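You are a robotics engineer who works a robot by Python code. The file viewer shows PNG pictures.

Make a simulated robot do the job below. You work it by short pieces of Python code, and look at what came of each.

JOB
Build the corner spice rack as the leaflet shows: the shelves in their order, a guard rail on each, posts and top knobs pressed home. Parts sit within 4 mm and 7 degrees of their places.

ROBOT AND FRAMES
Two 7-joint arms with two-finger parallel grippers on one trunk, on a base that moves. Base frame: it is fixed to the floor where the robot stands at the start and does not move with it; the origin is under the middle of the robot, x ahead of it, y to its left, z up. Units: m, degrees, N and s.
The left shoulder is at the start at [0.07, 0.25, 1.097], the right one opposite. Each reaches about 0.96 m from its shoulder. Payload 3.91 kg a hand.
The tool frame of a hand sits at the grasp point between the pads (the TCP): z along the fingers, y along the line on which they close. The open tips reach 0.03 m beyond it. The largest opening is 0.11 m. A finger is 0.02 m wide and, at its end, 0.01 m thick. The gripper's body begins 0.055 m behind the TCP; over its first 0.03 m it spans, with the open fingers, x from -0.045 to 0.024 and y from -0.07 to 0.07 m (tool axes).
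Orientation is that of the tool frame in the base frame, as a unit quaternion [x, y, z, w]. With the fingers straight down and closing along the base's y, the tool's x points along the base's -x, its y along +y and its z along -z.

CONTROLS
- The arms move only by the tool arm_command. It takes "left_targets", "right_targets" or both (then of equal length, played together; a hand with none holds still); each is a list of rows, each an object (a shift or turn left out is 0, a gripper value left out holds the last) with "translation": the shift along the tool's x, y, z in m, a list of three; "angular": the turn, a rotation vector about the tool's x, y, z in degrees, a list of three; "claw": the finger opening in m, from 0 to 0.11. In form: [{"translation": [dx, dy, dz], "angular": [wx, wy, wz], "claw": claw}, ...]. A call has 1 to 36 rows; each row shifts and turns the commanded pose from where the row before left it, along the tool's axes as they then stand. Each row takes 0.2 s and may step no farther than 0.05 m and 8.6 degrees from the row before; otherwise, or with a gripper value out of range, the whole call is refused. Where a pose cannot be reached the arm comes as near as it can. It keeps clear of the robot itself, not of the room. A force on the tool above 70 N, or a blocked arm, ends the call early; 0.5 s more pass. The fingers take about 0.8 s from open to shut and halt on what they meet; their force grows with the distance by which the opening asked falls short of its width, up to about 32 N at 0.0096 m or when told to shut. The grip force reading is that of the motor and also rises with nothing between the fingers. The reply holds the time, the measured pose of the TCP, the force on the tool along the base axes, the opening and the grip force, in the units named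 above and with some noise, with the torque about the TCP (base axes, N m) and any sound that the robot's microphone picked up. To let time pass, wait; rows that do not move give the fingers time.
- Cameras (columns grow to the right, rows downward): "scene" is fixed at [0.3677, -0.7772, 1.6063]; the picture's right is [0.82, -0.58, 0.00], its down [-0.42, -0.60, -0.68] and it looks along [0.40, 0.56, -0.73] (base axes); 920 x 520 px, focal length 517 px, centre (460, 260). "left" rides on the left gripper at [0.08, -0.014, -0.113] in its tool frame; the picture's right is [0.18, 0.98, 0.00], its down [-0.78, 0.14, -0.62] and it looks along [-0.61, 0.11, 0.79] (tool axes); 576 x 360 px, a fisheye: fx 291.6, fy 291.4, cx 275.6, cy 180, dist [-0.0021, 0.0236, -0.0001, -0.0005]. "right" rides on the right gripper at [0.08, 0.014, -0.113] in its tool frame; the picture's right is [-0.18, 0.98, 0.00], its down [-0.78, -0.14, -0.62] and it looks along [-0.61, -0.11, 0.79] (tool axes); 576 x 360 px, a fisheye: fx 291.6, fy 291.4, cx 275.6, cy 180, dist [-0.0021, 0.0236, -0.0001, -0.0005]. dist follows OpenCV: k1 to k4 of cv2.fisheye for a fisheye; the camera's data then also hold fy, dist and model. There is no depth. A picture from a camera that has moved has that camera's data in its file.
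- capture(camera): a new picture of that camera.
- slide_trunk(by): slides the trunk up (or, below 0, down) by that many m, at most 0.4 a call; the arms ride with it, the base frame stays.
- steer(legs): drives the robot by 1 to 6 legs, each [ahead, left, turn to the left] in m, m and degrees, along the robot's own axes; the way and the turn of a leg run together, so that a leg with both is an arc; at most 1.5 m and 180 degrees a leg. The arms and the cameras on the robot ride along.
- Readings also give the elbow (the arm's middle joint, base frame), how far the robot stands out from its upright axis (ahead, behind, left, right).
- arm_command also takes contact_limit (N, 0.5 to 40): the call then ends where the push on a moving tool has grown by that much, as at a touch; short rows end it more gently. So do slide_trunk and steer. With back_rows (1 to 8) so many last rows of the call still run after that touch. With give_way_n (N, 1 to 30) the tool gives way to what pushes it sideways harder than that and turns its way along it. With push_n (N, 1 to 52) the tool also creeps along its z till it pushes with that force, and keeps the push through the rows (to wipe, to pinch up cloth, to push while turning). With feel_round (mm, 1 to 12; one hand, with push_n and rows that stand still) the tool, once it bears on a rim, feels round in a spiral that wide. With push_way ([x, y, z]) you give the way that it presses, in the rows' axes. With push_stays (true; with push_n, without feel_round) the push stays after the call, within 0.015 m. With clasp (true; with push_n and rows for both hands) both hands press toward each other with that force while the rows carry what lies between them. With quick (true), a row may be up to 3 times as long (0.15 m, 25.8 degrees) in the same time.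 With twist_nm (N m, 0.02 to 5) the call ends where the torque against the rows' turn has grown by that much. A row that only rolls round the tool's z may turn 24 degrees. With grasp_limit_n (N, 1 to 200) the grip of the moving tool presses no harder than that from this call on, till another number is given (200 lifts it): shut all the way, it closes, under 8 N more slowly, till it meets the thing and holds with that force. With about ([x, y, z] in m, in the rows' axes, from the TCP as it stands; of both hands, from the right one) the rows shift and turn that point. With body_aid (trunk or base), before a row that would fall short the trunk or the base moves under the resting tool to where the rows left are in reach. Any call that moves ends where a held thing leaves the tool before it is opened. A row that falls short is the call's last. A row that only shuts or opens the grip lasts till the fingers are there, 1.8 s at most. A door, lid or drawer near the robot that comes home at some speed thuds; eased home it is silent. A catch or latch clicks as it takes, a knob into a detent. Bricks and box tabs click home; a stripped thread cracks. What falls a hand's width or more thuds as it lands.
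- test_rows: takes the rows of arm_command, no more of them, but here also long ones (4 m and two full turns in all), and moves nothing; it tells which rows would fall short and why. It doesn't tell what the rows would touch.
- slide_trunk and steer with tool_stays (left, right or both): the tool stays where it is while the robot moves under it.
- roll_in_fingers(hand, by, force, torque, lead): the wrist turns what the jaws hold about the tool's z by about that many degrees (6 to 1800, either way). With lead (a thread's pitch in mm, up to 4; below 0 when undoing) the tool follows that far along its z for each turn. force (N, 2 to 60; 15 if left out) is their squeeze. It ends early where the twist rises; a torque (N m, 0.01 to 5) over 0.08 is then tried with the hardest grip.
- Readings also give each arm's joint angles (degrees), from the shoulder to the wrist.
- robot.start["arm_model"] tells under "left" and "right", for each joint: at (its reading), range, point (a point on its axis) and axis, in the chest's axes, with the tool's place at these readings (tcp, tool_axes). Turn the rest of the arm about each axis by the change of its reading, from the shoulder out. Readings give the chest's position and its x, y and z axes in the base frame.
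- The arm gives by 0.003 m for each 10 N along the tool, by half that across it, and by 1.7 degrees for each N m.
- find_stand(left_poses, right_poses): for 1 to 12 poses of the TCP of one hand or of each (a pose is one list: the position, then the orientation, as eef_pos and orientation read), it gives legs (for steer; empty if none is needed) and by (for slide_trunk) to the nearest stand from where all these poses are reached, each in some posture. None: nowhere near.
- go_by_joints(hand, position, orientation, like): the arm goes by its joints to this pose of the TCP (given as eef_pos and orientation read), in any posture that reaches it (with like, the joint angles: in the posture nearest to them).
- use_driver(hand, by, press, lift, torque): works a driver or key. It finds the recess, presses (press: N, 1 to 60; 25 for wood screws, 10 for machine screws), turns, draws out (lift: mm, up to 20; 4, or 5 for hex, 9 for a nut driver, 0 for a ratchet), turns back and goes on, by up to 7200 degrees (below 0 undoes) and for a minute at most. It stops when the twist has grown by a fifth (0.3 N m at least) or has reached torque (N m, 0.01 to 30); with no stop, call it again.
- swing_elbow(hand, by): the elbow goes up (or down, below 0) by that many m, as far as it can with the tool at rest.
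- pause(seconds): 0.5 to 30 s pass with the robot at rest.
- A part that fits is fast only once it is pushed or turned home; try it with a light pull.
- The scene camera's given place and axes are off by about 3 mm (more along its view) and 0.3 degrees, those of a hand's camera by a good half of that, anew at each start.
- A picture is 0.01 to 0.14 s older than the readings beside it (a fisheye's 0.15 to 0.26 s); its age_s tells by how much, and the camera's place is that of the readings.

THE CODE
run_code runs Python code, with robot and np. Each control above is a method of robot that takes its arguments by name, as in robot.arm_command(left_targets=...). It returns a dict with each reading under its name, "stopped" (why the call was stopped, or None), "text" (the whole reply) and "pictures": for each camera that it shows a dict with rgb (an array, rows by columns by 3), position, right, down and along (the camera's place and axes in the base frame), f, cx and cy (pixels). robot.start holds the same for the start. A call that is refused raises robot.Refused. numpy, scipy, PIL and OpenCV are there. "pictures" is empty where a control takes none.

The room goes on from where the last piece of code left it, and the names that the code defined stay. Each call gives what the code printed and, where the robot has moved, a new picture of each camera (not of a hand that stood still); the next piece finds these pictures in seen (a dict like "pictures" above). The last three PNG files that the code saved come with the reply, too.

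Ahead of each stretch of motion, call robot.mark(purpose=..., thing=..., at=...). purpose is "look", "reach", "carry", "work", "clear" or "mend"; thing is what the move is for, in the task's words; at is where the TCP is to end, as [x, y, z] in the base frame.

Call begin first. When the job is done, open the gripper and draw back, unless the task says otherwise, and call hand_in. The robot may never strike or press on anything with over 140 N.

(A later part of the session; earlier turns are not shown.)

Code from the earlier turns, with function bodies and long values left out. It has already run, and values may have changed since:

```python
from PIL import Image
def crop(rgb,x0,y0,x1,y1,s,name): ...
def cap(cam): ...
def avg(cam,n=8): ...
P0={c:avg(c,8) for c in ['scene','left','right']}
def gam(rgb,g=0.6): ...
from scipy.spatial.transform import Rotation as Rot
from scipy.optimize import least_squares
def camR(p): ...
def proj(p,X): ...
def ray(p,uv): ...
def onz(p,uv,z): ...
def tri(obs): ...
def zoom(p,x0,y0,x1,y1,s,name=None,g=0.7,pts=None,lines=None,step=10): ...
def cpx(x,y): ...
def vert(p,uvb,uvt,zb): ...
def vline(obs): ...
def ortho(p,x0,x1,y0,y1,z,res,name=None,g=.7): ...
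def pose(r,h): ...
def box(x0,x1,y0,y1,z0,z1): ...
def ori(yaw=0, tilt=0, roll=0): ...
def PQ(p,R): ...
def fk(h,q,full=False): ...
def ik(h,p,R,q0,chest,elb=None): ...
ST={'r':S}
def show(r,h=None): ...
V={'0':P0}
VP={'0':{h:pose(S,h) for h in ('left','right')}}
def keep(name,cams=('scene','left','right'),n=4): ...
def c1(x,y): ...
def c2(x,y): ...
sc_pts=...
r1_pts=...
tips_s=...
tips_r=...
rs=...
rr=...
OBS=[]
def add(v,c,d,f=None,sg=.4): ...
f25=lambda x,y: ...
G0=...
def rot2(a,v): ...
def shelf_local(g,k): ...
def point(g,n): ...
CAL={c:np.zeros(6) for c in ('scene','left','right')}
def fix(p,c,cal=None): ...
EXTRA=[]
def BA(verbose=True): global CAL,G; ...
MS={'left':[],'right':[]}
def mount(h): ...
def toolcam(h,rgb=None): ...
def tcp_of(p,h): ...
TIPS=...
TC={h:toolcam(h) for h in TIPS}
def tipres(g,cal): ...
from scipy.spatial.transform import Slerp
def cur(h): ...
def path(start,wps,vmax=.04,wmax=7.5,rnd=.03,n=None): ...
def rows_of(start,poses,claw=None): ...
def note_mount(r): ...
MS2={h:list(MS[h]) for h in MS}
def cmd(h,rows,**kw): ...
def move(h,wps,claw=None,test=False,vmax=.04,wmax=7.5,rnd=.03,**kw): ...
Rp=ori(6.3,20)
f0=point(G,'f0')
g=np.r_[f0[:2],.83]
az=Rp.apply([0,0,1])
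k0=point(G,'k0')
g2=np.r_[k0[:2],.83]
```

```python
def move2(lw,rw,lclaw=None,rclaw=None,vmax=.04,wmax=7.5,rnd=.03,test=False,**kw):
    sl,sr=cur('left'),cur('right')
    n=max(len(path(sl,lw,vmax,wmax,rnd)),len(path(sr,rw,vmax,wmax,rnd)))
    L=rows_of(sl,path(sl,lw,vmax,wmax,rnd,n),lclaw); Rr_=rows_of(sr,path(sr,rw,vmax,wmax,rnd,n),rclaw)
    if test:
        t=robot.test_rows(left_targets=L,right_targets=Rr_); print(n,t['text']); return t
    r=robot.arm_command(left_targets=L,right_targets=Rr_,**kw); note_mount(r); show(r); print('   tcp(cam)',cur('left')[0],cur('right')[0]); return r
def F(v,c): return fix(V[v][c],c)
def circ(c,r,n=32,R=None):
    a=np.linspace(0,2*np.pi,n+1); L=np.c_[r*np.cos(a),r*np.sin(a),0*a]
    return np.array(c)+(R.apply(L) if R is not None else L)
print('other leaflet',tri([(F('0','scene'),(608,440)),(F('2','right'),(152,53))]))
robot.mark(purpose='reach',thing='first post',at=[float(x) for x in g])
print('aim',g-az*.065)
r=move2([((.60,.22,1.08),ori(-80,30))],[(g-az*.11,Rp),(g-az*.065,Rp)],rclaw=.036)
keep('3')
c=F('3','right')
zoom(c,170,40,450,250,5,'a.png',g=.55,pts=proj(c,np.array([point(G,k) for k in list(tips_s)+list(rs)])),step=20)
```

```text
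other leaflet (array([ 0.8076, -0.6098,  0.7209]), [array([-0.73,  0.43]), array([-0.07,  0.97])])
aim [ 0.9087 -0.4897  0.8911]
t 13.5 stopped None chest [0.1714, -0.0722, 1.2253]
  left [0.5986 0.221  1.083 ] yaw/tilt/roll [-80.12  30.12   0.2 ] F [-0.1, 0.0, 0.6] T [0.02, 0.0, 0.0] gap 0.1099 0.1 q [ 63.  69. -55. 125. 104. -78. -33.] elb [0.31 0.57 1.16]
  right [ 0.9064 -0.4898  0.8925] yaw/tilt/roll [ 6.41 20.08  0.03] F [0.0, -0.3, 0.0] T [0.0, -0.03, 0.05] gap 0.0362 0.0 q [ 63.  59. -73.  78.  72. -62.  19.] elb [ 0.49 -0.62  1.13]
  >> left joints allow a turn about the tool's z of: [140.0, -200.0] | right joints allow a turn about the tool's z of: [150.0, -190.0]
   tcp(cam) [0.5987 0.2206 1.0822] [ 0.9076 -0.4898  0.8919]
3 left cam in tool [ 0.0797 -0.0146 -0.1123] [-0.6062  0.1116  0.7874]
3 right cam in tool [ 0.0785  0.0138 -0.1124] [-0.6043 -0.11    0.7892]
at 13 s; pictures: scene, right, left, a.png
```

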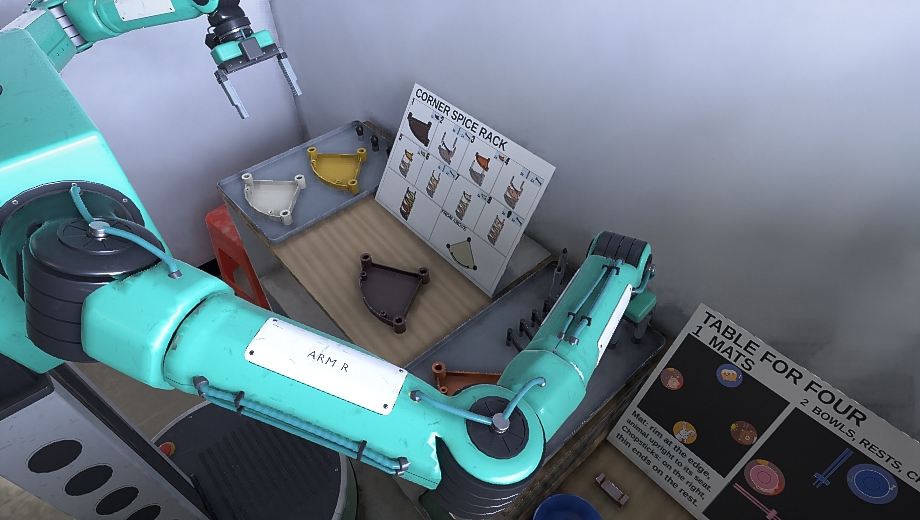

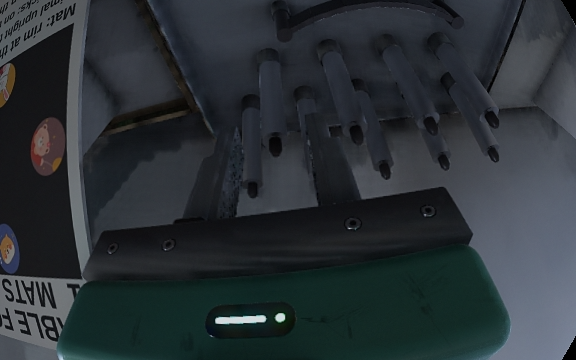

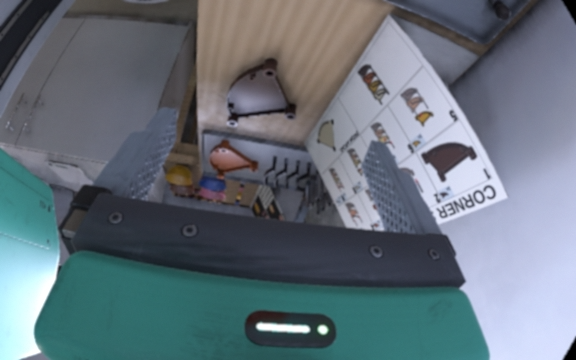

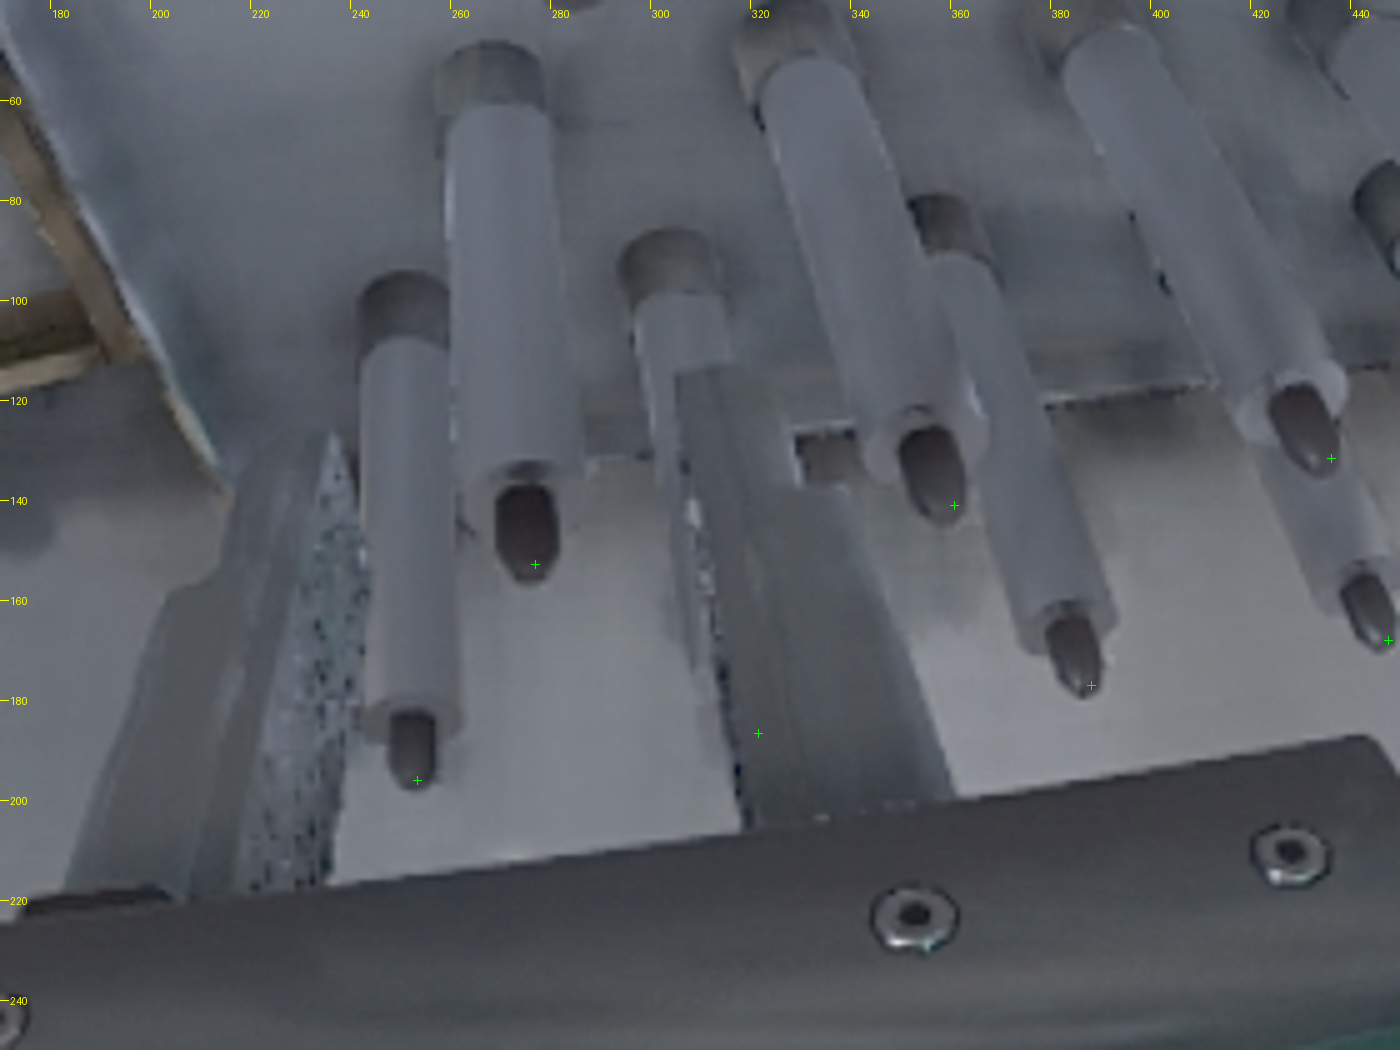

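```python
f3=lambda x,y:(170+x/5,40+y/5)
add('3','right',{'f0':(528,573),'f1':(945,515),'f2':(1323,468),'k0':(414,784),'k2':(1084,690),'k3':(1382,644)},f3,.5)
G0['pzt']=.855
add('3','right',{'f0t':(524,507),'f1t':(924,448),'f2t':(1292,402),'k0t':(411,722),'k2t':(1066,628)},f3,.5)
OBS[:]=[o for o in OBS if not (o[1]=='scene' and o[2] in('r0R','r1R'))]
BA()
def postlines(xy,zt,zb,z0,ztip,r=.0075,rp=.0035):
    return [circ([*xy,zt],r),circ([*xy,zb],r),circ([*xy,z0],r+.001),circ([*xy,zt],rp),circ([*xy,ztip],.0015)]
c=F('3','right'); Ls=[]
for k in ['f0','f1','k0','k2']: Ls+=postlines(point(G,k)[:2],G['pzt'],.772,.759,G['pz'])
zoom(c,220,0,400,210,6,'a.png',g=.55,lines=[proj(c,L) for L in Ls],step=20)
zoom(c,250,0,490,70,6,'b.png',g=.5,step=20,pts=proj(c,np.array([point(G,k) for k in rs])))
c=F('3','left')
zoom(c,190,45,330,195,8,'c.png',step=20,pts=proj(c,np.array([point(G,k) for k in sc_pts])))
```

```text
rms 0.6843563768979927
bx=0.7286±0.0006, by=-0.1350±0.0004, ba=-8.3142±0.1236, ox=0.7294±0.0006, oy=-0.4349±0.0004, oa=6.3165±0.1207, yx=0.8247±0.0008, yy=0.3253±0.0010, ya=7.7955±0.1873, wx=0.6407±0.0007, wy=0.3123±0.0009, wa=7.6884±0.1582, zb=0.7852±0.0009, zo=0.7895±0.0009, Rs=0.1351±0.0002, rx=-0.1149±0.0003, ry=0.0586±0.0002, rz=-0.0080±0.0004, px=0.9330±0.0007, py=-0.4881±0.0002, pa=6.2552±0.1225, ps=0.0501±0.0002, pd=0.0464±0.0004, pz=0.8661±0.0008, gx=0.7776±0.0006, gy=-0.4293±0.0003, gs=0.0340±0.0002, gz=0.8102±0.0013, tz=0.0296±0.0007, pzt=0.8554±0.0008
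scene [-1.9684 -1.1179 -2.2661] [-0.1581  0.1975 -0.1954] sd [1.71 1.77 1.11] [0.09 0.09 0.07]
left [ 1.5366 -1.5953  2.5224] [-0.113  -0.1606  0.0456] sd [0.25 0.53 0.63] [0.08 0.07 0.05]
right [ 1.8168 -0.2042  1.5642] [-0.2599  0.0493  0.0232] sd [0.23 0.53 0.61] [0.08 0.06 0.06]
('0', 'left', 'wL') [ 1.1023 -0.2057]
('0', 'right', 'o2') [ 0.7947 -1.1511]
at 13 s; pictures: a.png, b.png, c.png
```

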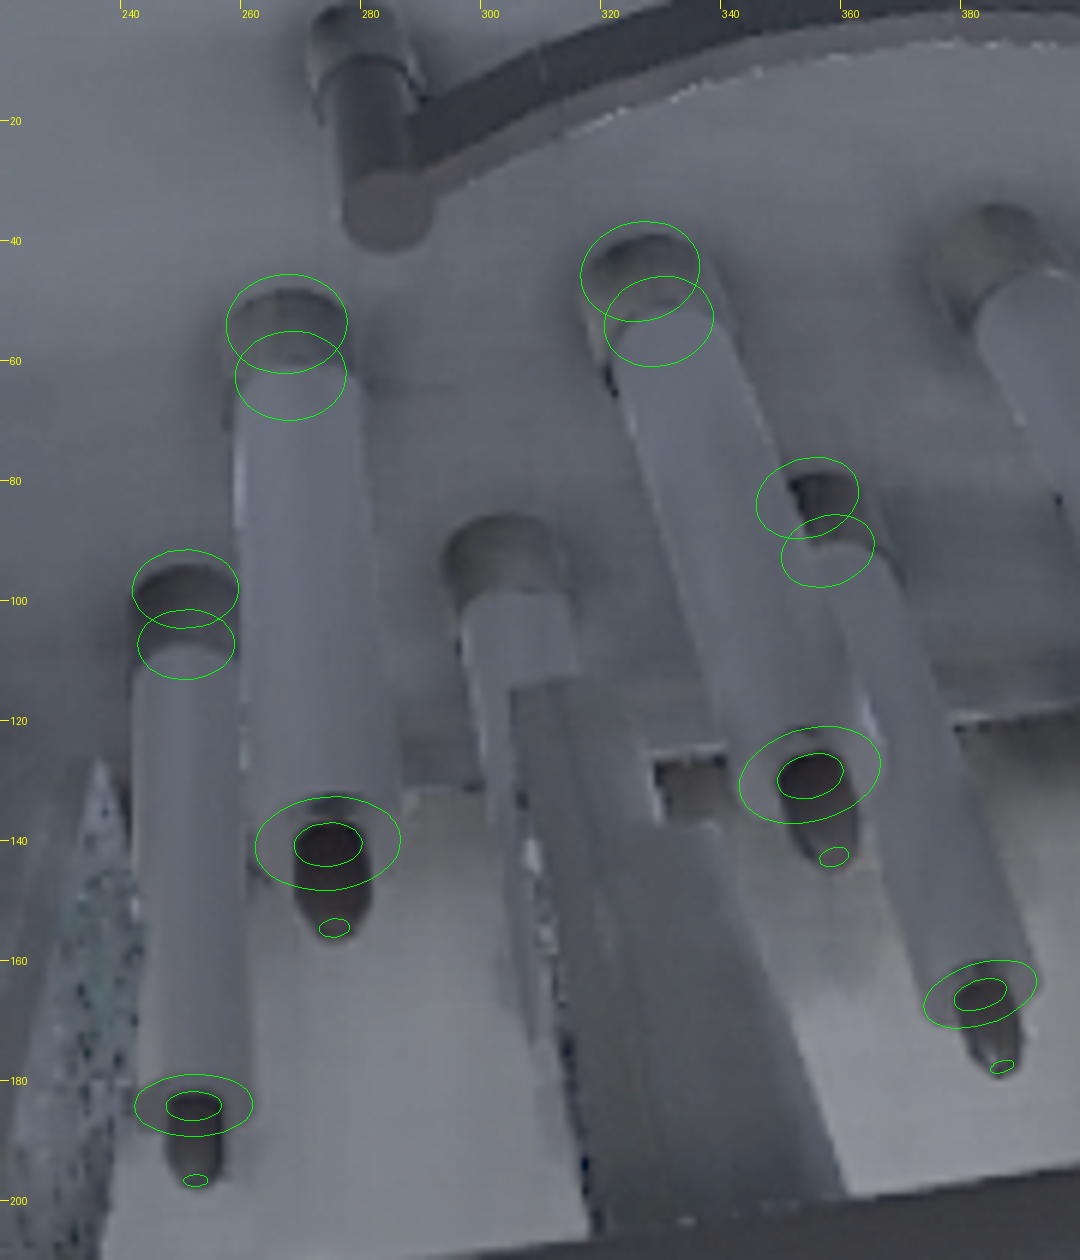

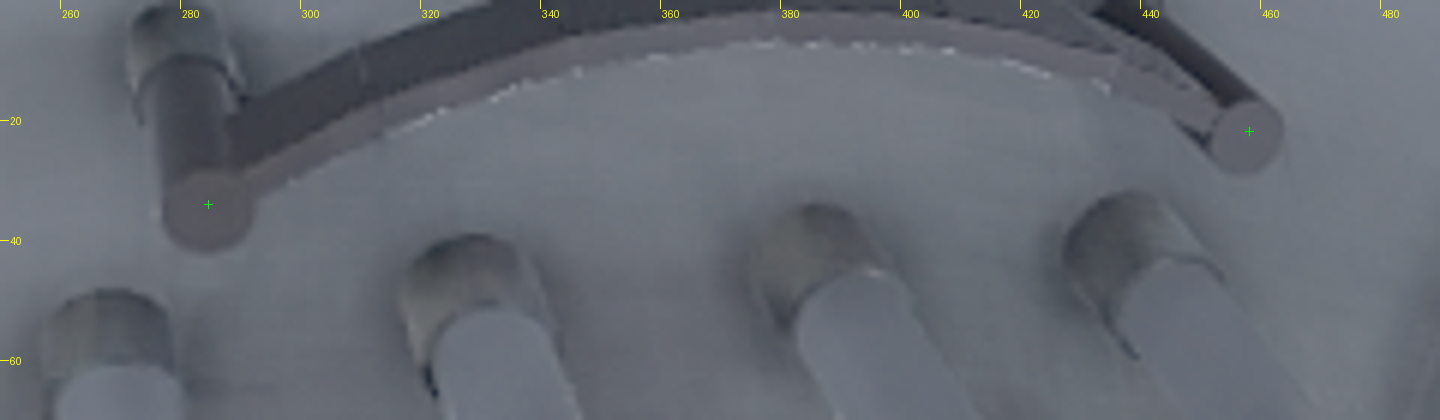

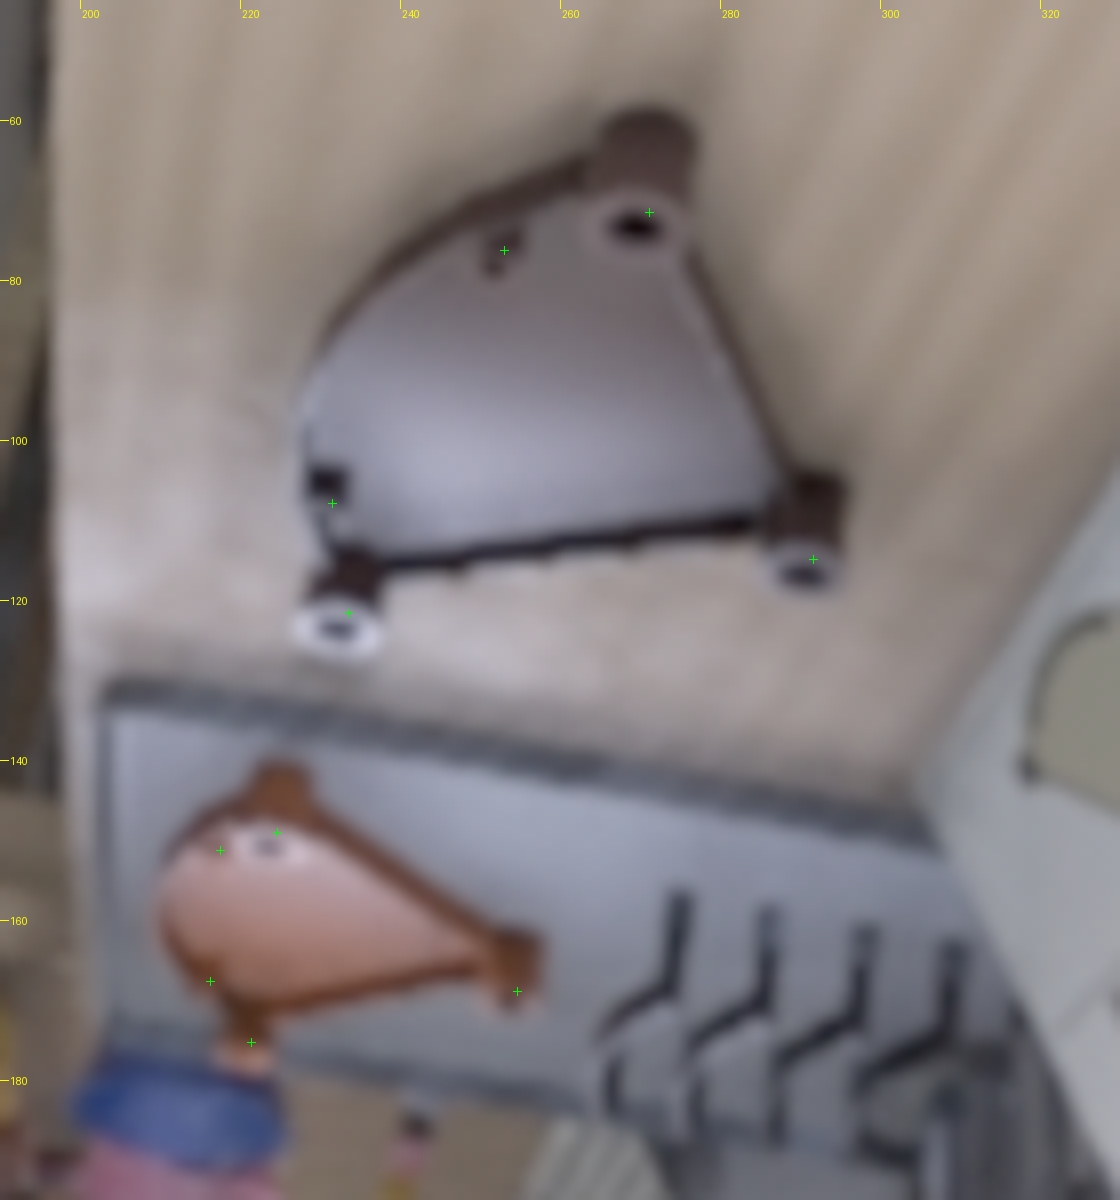

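```python
add('3','left',{'bL':(633,227),'bC':(804,574),'bR':(337,629),'b1':(494,270),'oL':(267,846)},lambda x,y:(190+x/8,45+y/8),.35)
add('3','right',{'r3R':(208,212),'r3L':(1246,137)},lambda x,y:(250+x/6,y/6),.3)
BA()
c=F('3','right')
for n,uv,rad in [('body bottom',(220+300/6,365/6),.0075),('cup bottom',(220+290/6,288/6),.009)]:
    xy=point(G,'f0')[:2]; d=ray(c,uv); o=c['position']; D=np.linalg.norm(xy-o[:2])-rad
    print(n,o[2]+d[2]/np.hypot(*d[:2])*D)
```

```text
rms 0.8017371687145631
bx=0.7265±0.0003, by=-0.1354±0.0003, ba=-8.2507±0.1154, ox=0.7278±0.0005, oy=-0.4348±0.0003, oa=6.3734±0.1214, yx=0.8221±0.0006, yy=0.3243±0.0008, ya=7.8080±0.1855, wx=0.6385±0.0006, wy=0.3116±0.0007, wa=7.7086±0.1576, zb=0.7886±0.0009, zo=0.7927±0.0010, Rs=0.1350±0.0002, rx=-0.1148±0.0002, ry=0.0587±0.0001, rz=-0.0079±0.0004, px=0.9317±0.0007, py=-0.4882±0.0002, pa=6.3063±0.1067, ps=0.0502±0.0002, pd=0.0463±0.0004, pz=0.8687±0.0010, gx=0.7765±0.0005, gy=-0.4296±0.0003, gs=0.0342±0.0001, gz=0.8126±0.0011, tz=0.0269±0.0010, pzt=0.8580±0.0010
scene [-2.3812 -3.9601 -5.06  ] [-0.2439  0.1454 -0.194 ] sd [1.73 1.88 1.15] [0.1  0.09 0.07]
left [1.4704 0.8303 0.2654] [ 0.1625 -0.1341  0.0371] sd [0.22 0.63 0.84] [0.06 0.05 0.05]
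right [ 1.8577  1.779  -1.0055] [-0.1371  0.0428 -0.0309] sd [0.21 0.73 0.75] [0.06 0.05 0.06]
('0', 'left', 'wL') [ 1.2263 -0.2737]
('0', 'right', 'o2') [ 0.4675 -1.2489]
body bottom 0.7825910122088742
cup bottom 0.7656588598694763
at 13 s; pictures: none, as the robot has not moved
```

```python
def tipres(g,cal):
    e=[(g['tz']-.029)/.002]
    for h in TIPS:
        X=np.array([(.01,-.055,g['tz']),(-.01,-.055,g['tz']),(.01,.055,g['tz']),(-.01,.055,g['tz'])])
        e+=list(((proj(fix(TC[h],h,cal),X)-np.array(TIPS[h]))/.4).ravel())
    return e
EXTRA[:]=[tipres]
BA()
GZ=0.835
g=np.r_[point(G,'f0')[:2],GZ]; print(g)
r=move('right',[(g,Rp)],vmax=.025)
r=cmd('right',[{'claw':0.0}])
keep('4',('right',))
GR=cur('right')
c=F('4','right'); Ls=[]
for k in ['f0','f1']: Ls+=postlines(point(G,k)[:2],G['pzt'],G['pzt']-.0755,.766,G['pz'])
zoom(c,170,30,430,240,5,'a.png',g=.55,lines=[proj(c,L) for L in Ls],step=20)
```

```text
rms 0.7489503634053982
bx=0.7266±0.0003, by=-0.1353±0.0003, ba=-8.2751±0.1142, ox=0.7276±0.0005, oy=-0.4348±0.0003, oa=6.3441±0.1211, yx=0.8225±0.0006, yy=0.3246±0.0008, ya=7.7822±0.1858, wx=0.6389±0.0006, wy=0.3119±0.0007, wa=7.6842±0.1581, zb=0.7899±0.0009, zo=0.7940±0.0010, Rs=0.1350±0.0002, rx=-0.1148±0.0002, ry=0.0587±0.0001, rz=-0.0079±0.0003, px=0.9314±0.0007, py=-0.4883±0.0002, pa=6.2773±0.1056, ps=0.0502±0.0002, pd=0.0463±0.0004, pz=0.8702±0.0010, gx=0.7763±0.0005, gy=-0.4296±0.0003, gs=0.0341±0.0001, gz=0.8141±0.0011, tz=0.0252±0.0010, pzt=0.8594±0.0011
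scene [-2.663  -4.2405 -5.8805] [-0.2095  0.1597 -0.1703] sd [1.74 1.88 1.16] [0.1  0.09 0.07]
left [ 1.4456  1.7805 -0.9714] [ 0.1417 -0.1301  0.0713] sd [0.22 0.65 0.86] [0.06 0.05 0.05]
right [ 1.8748  2.8841 -2.0872] [-0.1045  0.0361 -0.0072] sd [0.21 0.74 0.77] [0.06 0.05 0.06]
('0', 'left', 'wL') [ 1.2326 -0.3276]
('0', 'right', 'o2') [ 0.488  -1.3179]
[ 0.9314 -0.4883  0.835 ]
t 14.9 stopped None chest [0.1717, -0.0721, 1.2254]
  right [ 0.9306 -0.4871  0.8354] yaw/tilt/roll [ 6.41 19.96  0.04] F [-0.5, -0.1, 0.5] T [-0.02, -0.01, 0.01] gap 0.0362 0.0 q [ 61.  54. -75.  68.  72. -57.  16.] elb [ 0.52 -0.6   1.11]
  >> right joints allow a turn about the tool's z of: [160.0, -190.0]
   tcp(cam) [ 0.9311 -0.4891  0.8332]
t 15.4 stopped None chest [0.1716, -0.072, 1.2254]
  right [ 0.9308 -0.4877  0.8356] yaw/tilt/roll [ 6.41 19.96  0.04] F [0.3, -0.8, 0.1] T [0.0, -0.04, 0.01] gap 0.0149 32.4 q [ 62.  54. -75.  68.  72. -57.  16.] elb [ 0.52 -0.6   1.11]
  >> right joints allow a turn about the tool's z of: [160.0, -190.0]
   tcp(cam) [ 0.9305 -0.4885  0.8358]
4 right cam in tool [ 0.0796  0.0132 -0.1137] [-0.6036 -0.1107  0.7896]
at 15 s; pictures: scene, right, a.png
```

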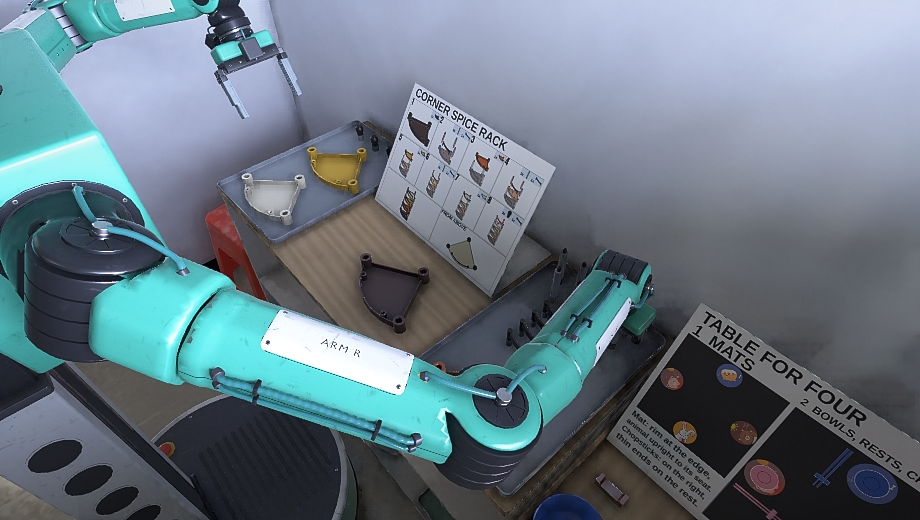

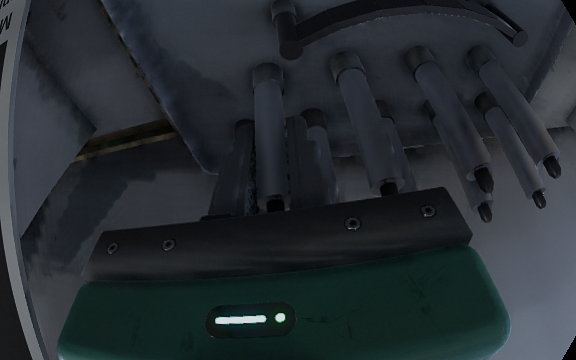

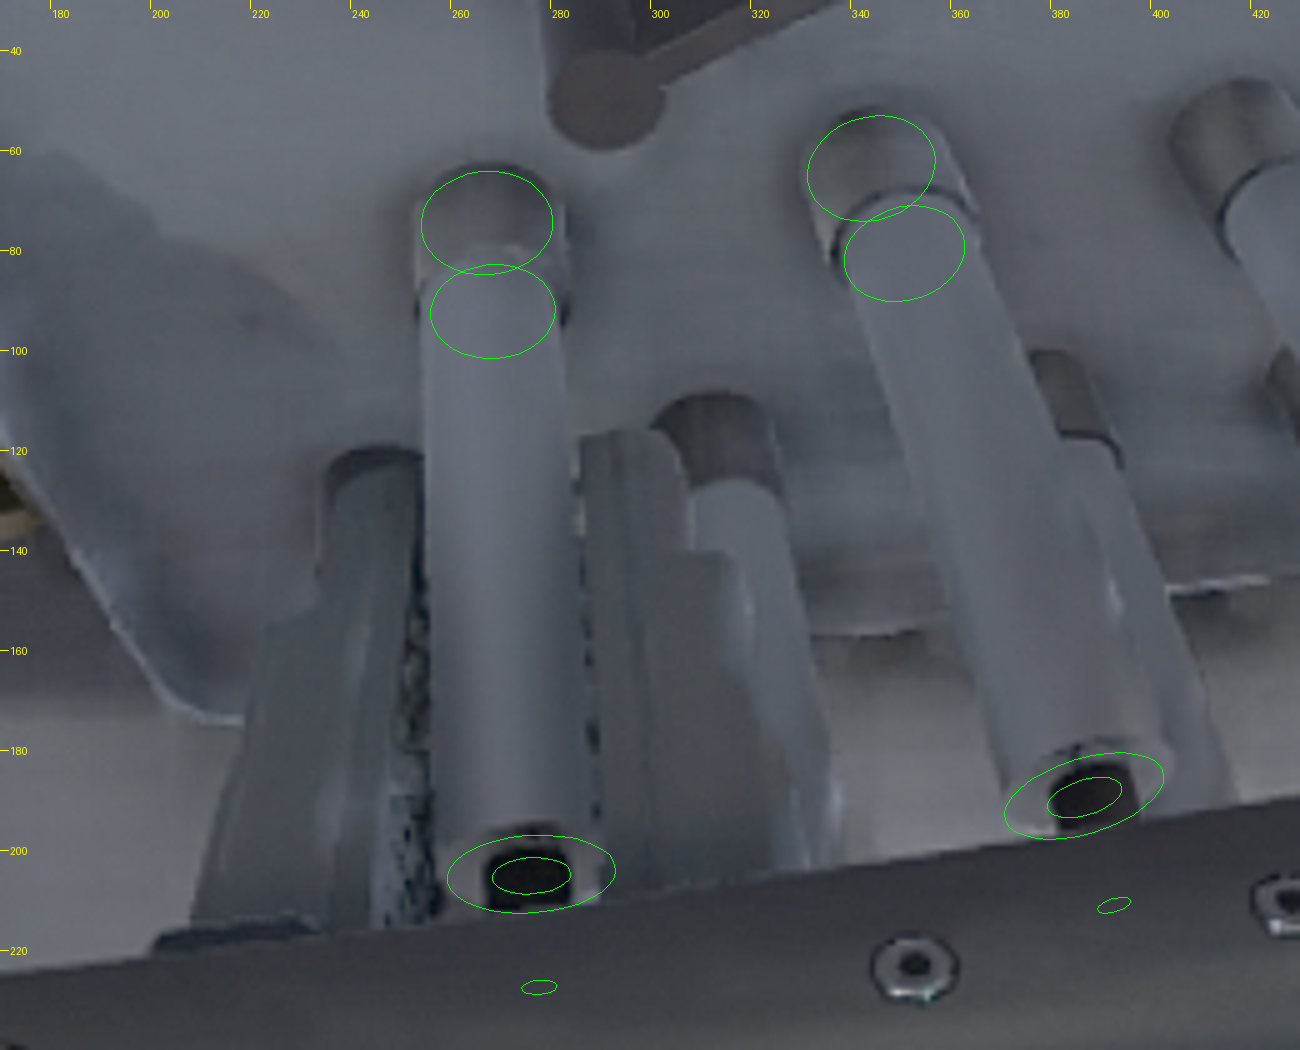

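```python
# pose estimate: commanded track fused with the two noisy readings
EST={}
def meas(r,h):
    p,R=pose(r,h); q,Q=tcp_of(cap(h),h); return (p+q)/2,Rot.concatenate([R,Q]).mean()
EST['right']=[np.array([0.9308,-0.4881,0.8350]),ori(6.35,20.0,0.03),.00035**2]
EST['left']=[*meas(ST['r'],'left'),.0005**2]
def cur(h): return EST[h][0].copy(),EST[h][1]
def upd(h,rows,r,trust=True):
    p,R,v=EST[h]; p=p.copy(); L=0
    for w in rows:
        t=np.array(w.get('translation',[0,0,0]),float); a=np.array(w.get('angular',[0,0,0]),float)
        p+=R.apply(t); R=R*Rot.from_rotvec(np.radians(a)); L+=np.linalg.norm(t)+np.linalg.norm(a)*.003
    v+=(.0001+min(L,.4)*.002)**2
    m,M=meas(r,h); inn=m-p
    if not trust or r['stopped'] or np.linalg.norm(inn)>.003: v=1.
    k=v/(v+.0005**2)
    EST[h]=[p+k*inn,R*Rot.from_rotvec(k*(R.inv()*M).as_rotvec()),(1-k)*v]
    print('   est',h,EST[h][0],'innov mm',np.round(inn*1000,1),'deg',np.round(np.degrees((M*R.inv()).as_rotvec()),2))
def cmd(h,rows,trust=True,**kw):
    r=robot.arm_command(**{h+'_targets':rows},**kw); note_mount(r); show(r,h)
    upd(h,rows,r,trust and not any(k in kw for k in('push_n','give_way_n','about'))); return r
def move2(lw,rw,lclaw=None,rclaw=None,vmax=.04,wmax=7.5,rnd=.03,test=False,**kw):
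    sl,sr=cur('left'),cur('right')
    n=max(len(path(sl,lw,vmax,wmax,rnd)),len(path(sr,rw,vmax,wmax,rnd)))
    L=rows_of(sl,path(sl,lw,vmax,wmax,rnd,n),lclaw); Rr_=rows_of(sr,path(sr,rw,vmax,wmax,rnd,n),rclaw)
    if test:
        t=robot.test_rows(left_targets=L,right_targets=Rr_); print(n,t['text']); return t
    r=robot.arm_command(left_targets=L,right_targets=Rr_,**kw); note_mount(r); show(r); upd('left',L,r); upd('right',Rr_,r); return r
def keep(name,cams=('scene','left','right'),n=4):
    V[name]={c:avg(c,n) for c in cams}; VP[name]={h:cur(h) for h in ('left','right')}
    for h in cams:
        if h!='scene':
            p,R=cur(h); t,Rm=mount(h); q=V[name][h]; q['position']=p+R.apply(t); q['right'],q['down'],q['along']=(R*Rm).as_matrix().T
    return V[name]
keep('4',('right',))
Z=np.array([0,0,1.])
def fl(a): return [float(x) for x in a]
C=point(G,'bC'); p0,_=cur('right')
robot.mark(purpose='carry',thing='first post',at=fl([C[0],C[1],.843]))
r=move('right',[(p0+Z*.065,Rp),((.85,-.44,.92),Rp),((C[0],C[1],.905),Rp),((C[0],C[1],.870),Rp)])
keep('5')
c=F('5','right'); p,R=cur('right')
Ls=postlines(p[:2]+[.0003,0],p[2]+.0235,p[2]-.0535,p[2]-.0535,p[2]-.065,.008,.004)+[circ(C,.0125),circ(C,.005)]
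zoom(c,200,20,340,220,6,'a.png',g=.6,lines=[proj(c,L) for L in Ls],step=20)
zoom(c,230,30,310,110,12,'b.png',g=.6)
```

```text
t 19.7 stopped None chest [0.1707, -0.0714, 1.2259]
  right [ 0.7267 -0.1368  0.8704] yaw/tilt/roll [ 6.28 19.96 -0.06] F [-0.6, -0.9, -0.4] T [-0.01, 0.01, 0.01] gap 0.0148 32.0 q [ 60.  37. -82. 112.  45. -84.  75.] elb [ 0.58 -0.51  1.06]
  >> right joints allow a turn about the tool's z of: [160.0, -280.0]
   est right [ 0.7268 -0.1362  0.8707] innov mm [ 0.3 -1.2  0.9] deg [-0.08  0.05  0.03]
at 20 s; pictures: scene, right, a.png, b.png
```

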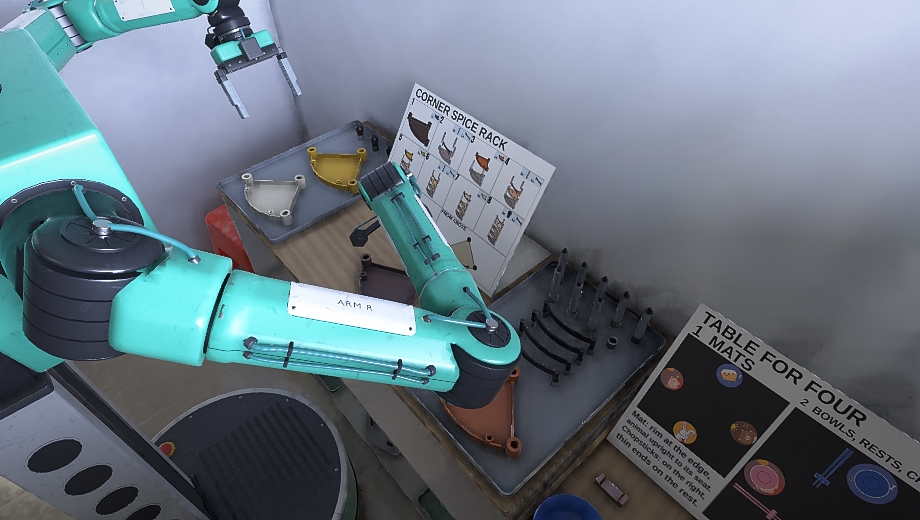

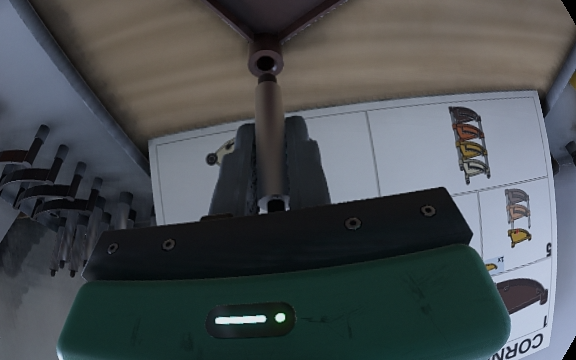

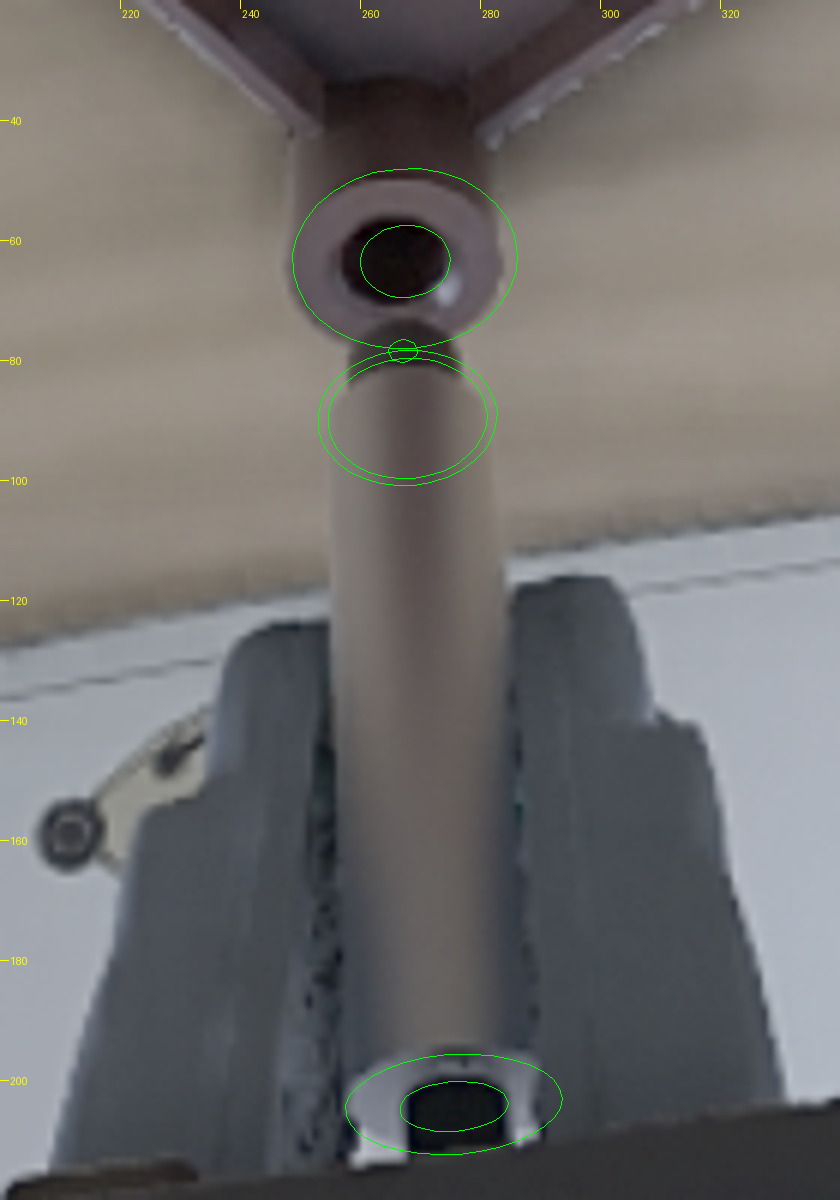

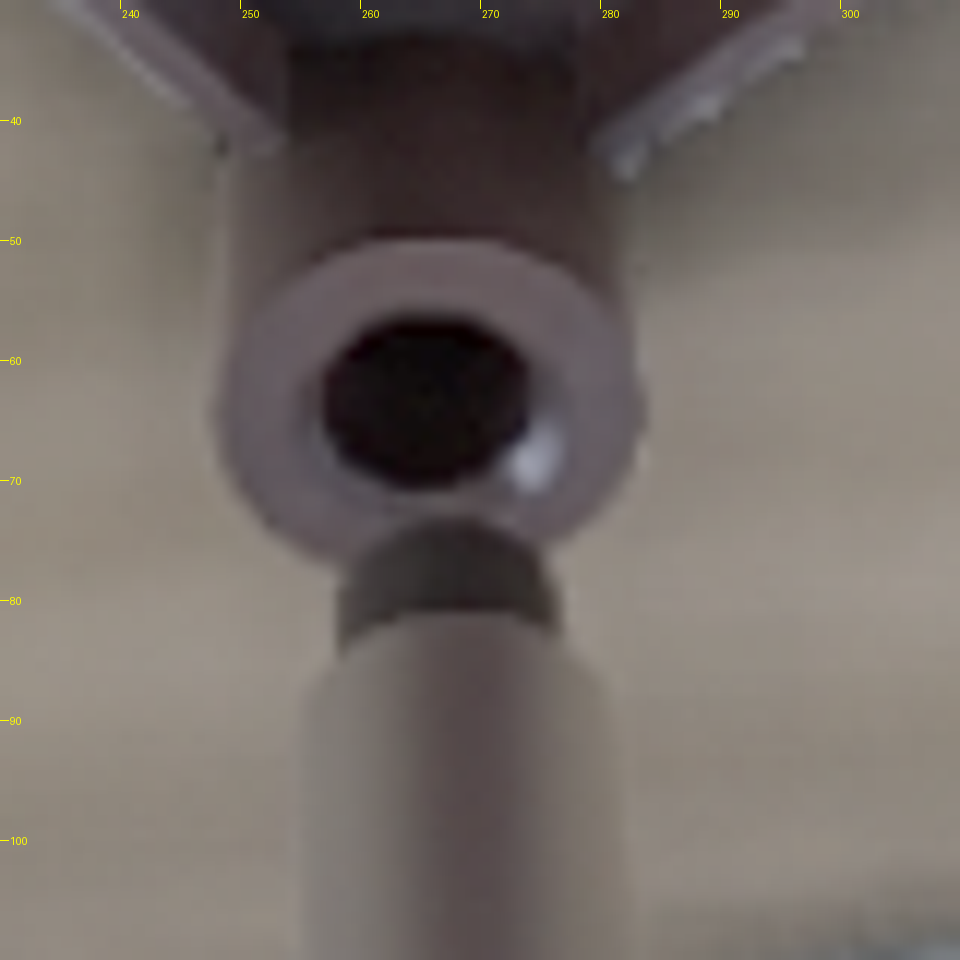

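```python
c=F('5','right')
print('socket',onz(c,(265.7,64.1),G['zb']),'tcp',p)
print('post top',onz(c,(275.6,204.3),p[2]+.0235))
cl=F('5','left')
zoom(cl,250,90,330,190,10,'a.png',lines=[proj(cl,L) for L in [[[*p[:2],.76],[*p[:2],.9]]]])
```

```text
socket [ 0.7268 -0.1365  0.7899] tcp [ 0.7268 -0.1362  0.8707]
post top [ 0.7268 -0.1362  0.8942]
at 20 s; pictures: a.png
```

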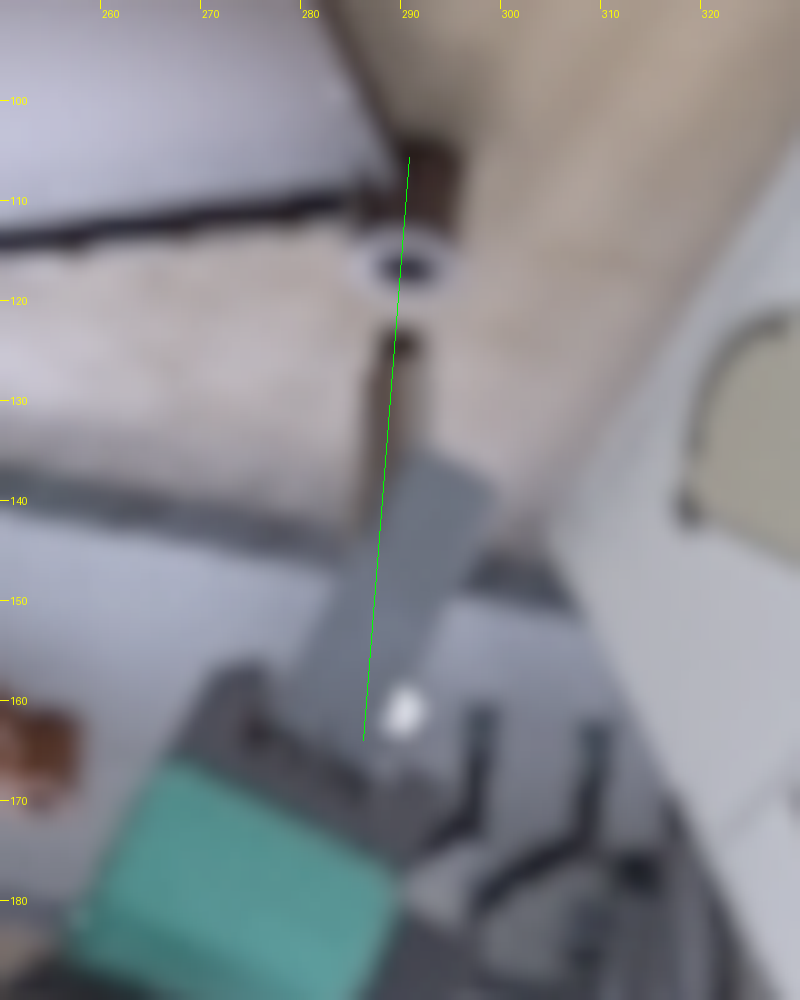

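```python
def line(h,target,step=.005,R=None,**kw):
    p,R0=cur(h); target=np.array(target,float); n=max(1,int(np.ceil(np.linalg.norm(target-p)/step)))
    R=R0 if R is None else R
    sl=Slerp([0,1],Rot.concatenate([R0,R]))
    return cmd(h,rows_of((p,R0),[(p+(target-p)*(i+1)/n,sl((i+1)/n)) for i in range(n)]),**kw)
def down(h,xy,z,zal,step=.005,R=None,**kw):
    p,R0=cur(h); R=R0 if R is None else R; n=max(1,int(np.ceil((p[2]-z)/step))); ps=[]
    sl=Slerp([0,1],Rot.concatenate([R0,R]))
    for i in range(n):
        zz=p[2]+(z-p[2])*(i+1)/n; a=min(1,(p[2]-zz)/max(p[2]-zal,1e-6))
        ps.append((np.r_[p[:2]+(np.array(xy)-p[:2])*a,zz],sl(a)))
    return cmd(h,rows_of((p,R0),ps),**kw)
r=down('right',(.7269,-.1365),.839,.86,contact_limit=8)
keep('6',('left','right'))
zoom(F('6','right'),200,20,340,220,6,'a.png',g=.6,step=20)
```

```text
t 21.9 stopped stopped in row 7 (right hand): the force on the tool changed by as much as was asked; the commanded pose now lies on the row's line, as far along as the tool got chest [0.1703, -0.0715, 1.2258]
  right [ 0.7274 -0.1362  0.8429] yaw/tilt/roll [ 6.41 19.96  0.04] F [-1.0, -0.1, 2.9] T [0.03, 0.05, 0.0] gap 0.0148 31.2 q [ 58.  36. -83. 110.  43. -81.  74.] elb [ 0.57 -0.5   1.05]
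  >> right joints allow a turn about the tool's z of: [160.0, -280.0] | heard: snap | stopped in row 7 (right hand): the force on the tool changed by as much as was asked; the commanded pose now lies on the row's line, as far along as the tool got
   est right [ 0.7281 -0.1358  0.8426] innov mm [1.2 0.7 3.6] deg [0.04 0.07 0.07]
at 22 s; pictures: scene, right, a.png
```

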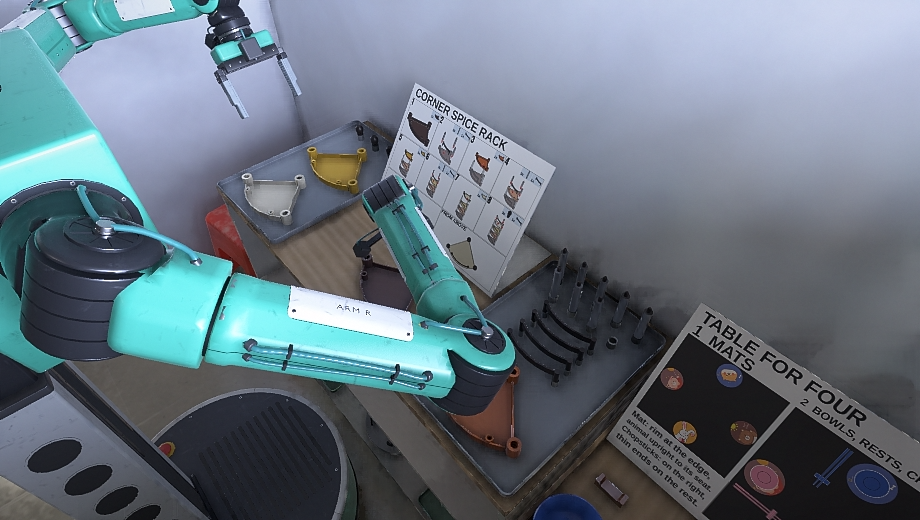

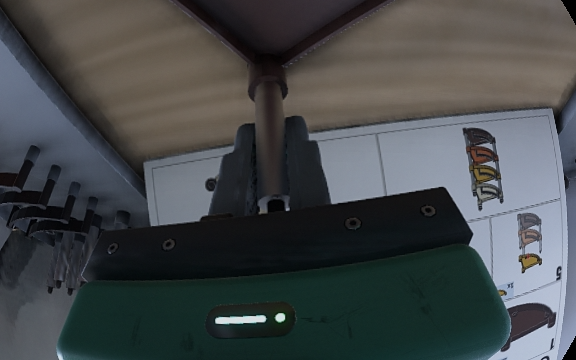

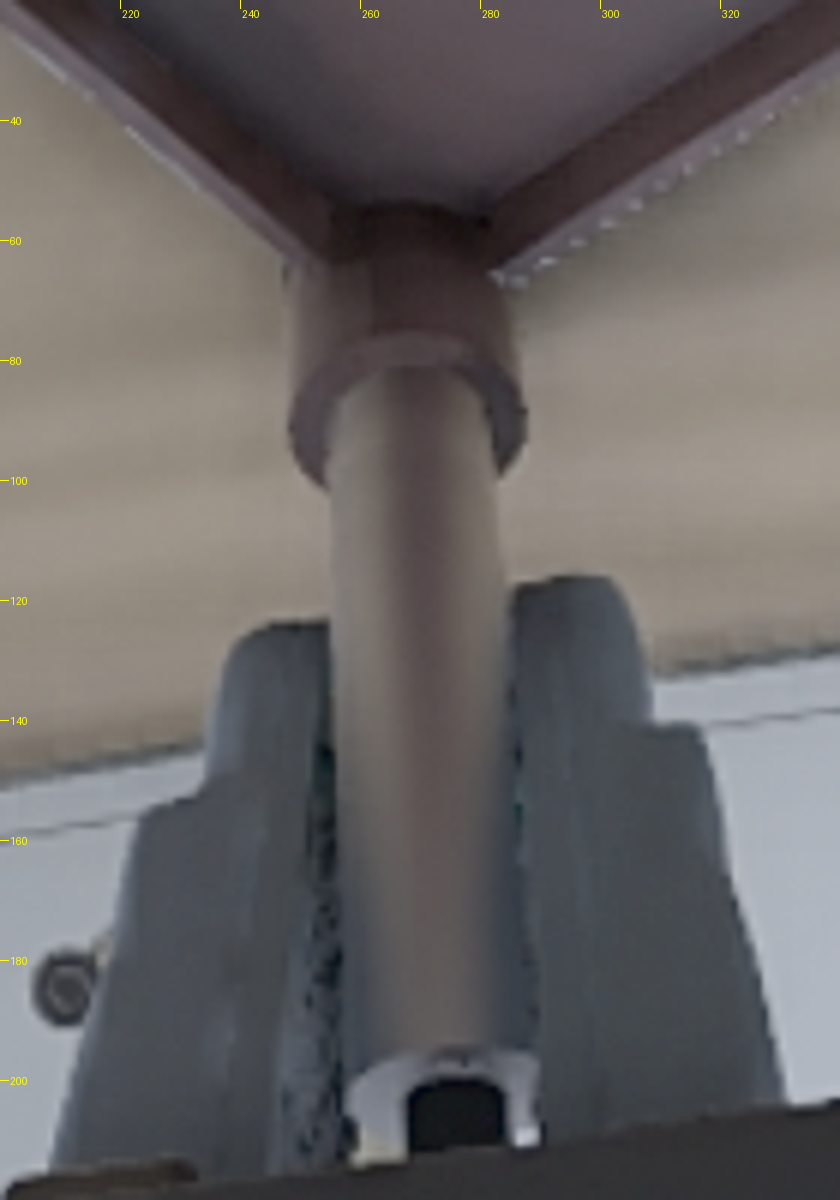

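```python
p,R=cur('right')
robot.mark(purpose='work',thing='first post',at=fl(p))
r=line('right',p+Z*.004,step=.002,contact_limit=6)
keep('7',('right',))
def side(ims,name):
    im=Image.new('RGB',(sum(i.width for i in ims),max(i.height for i in ims))); x=0
    for i in ims: im.paste(i,(x,0)); x+=i.width
    im.save(name)
side([zoom(V[k]['right'],235,45,300,125,9,g=.6) for k in '67'],'a.png')
```

```text
t 22.9 stopped None chest [0.1707, -0.0714, 1.2259]
  right [ 0.7276 -0.1348  0.8459] yaw/tilt/roll [ 6.39 19.96 -0.08] F [0.2, 0.3, -1.6] T [0.0, -0.1, 0.01] gap 0.0148 32.2 q [ 58.  36. -83. 110.  43. -82.  74.] elb [ 0.57 -0.5   1.05]
  >> right joints allow a turn about the tool's z of: [160.0, -280.0]
   est right [ 0.7281 -0.1353  0.8462] innov mm [ 0.1  1.1 -0.8] deg [-0.07 -0.12  0.01]
at 23 s; pictures: scene, right, a.png
```

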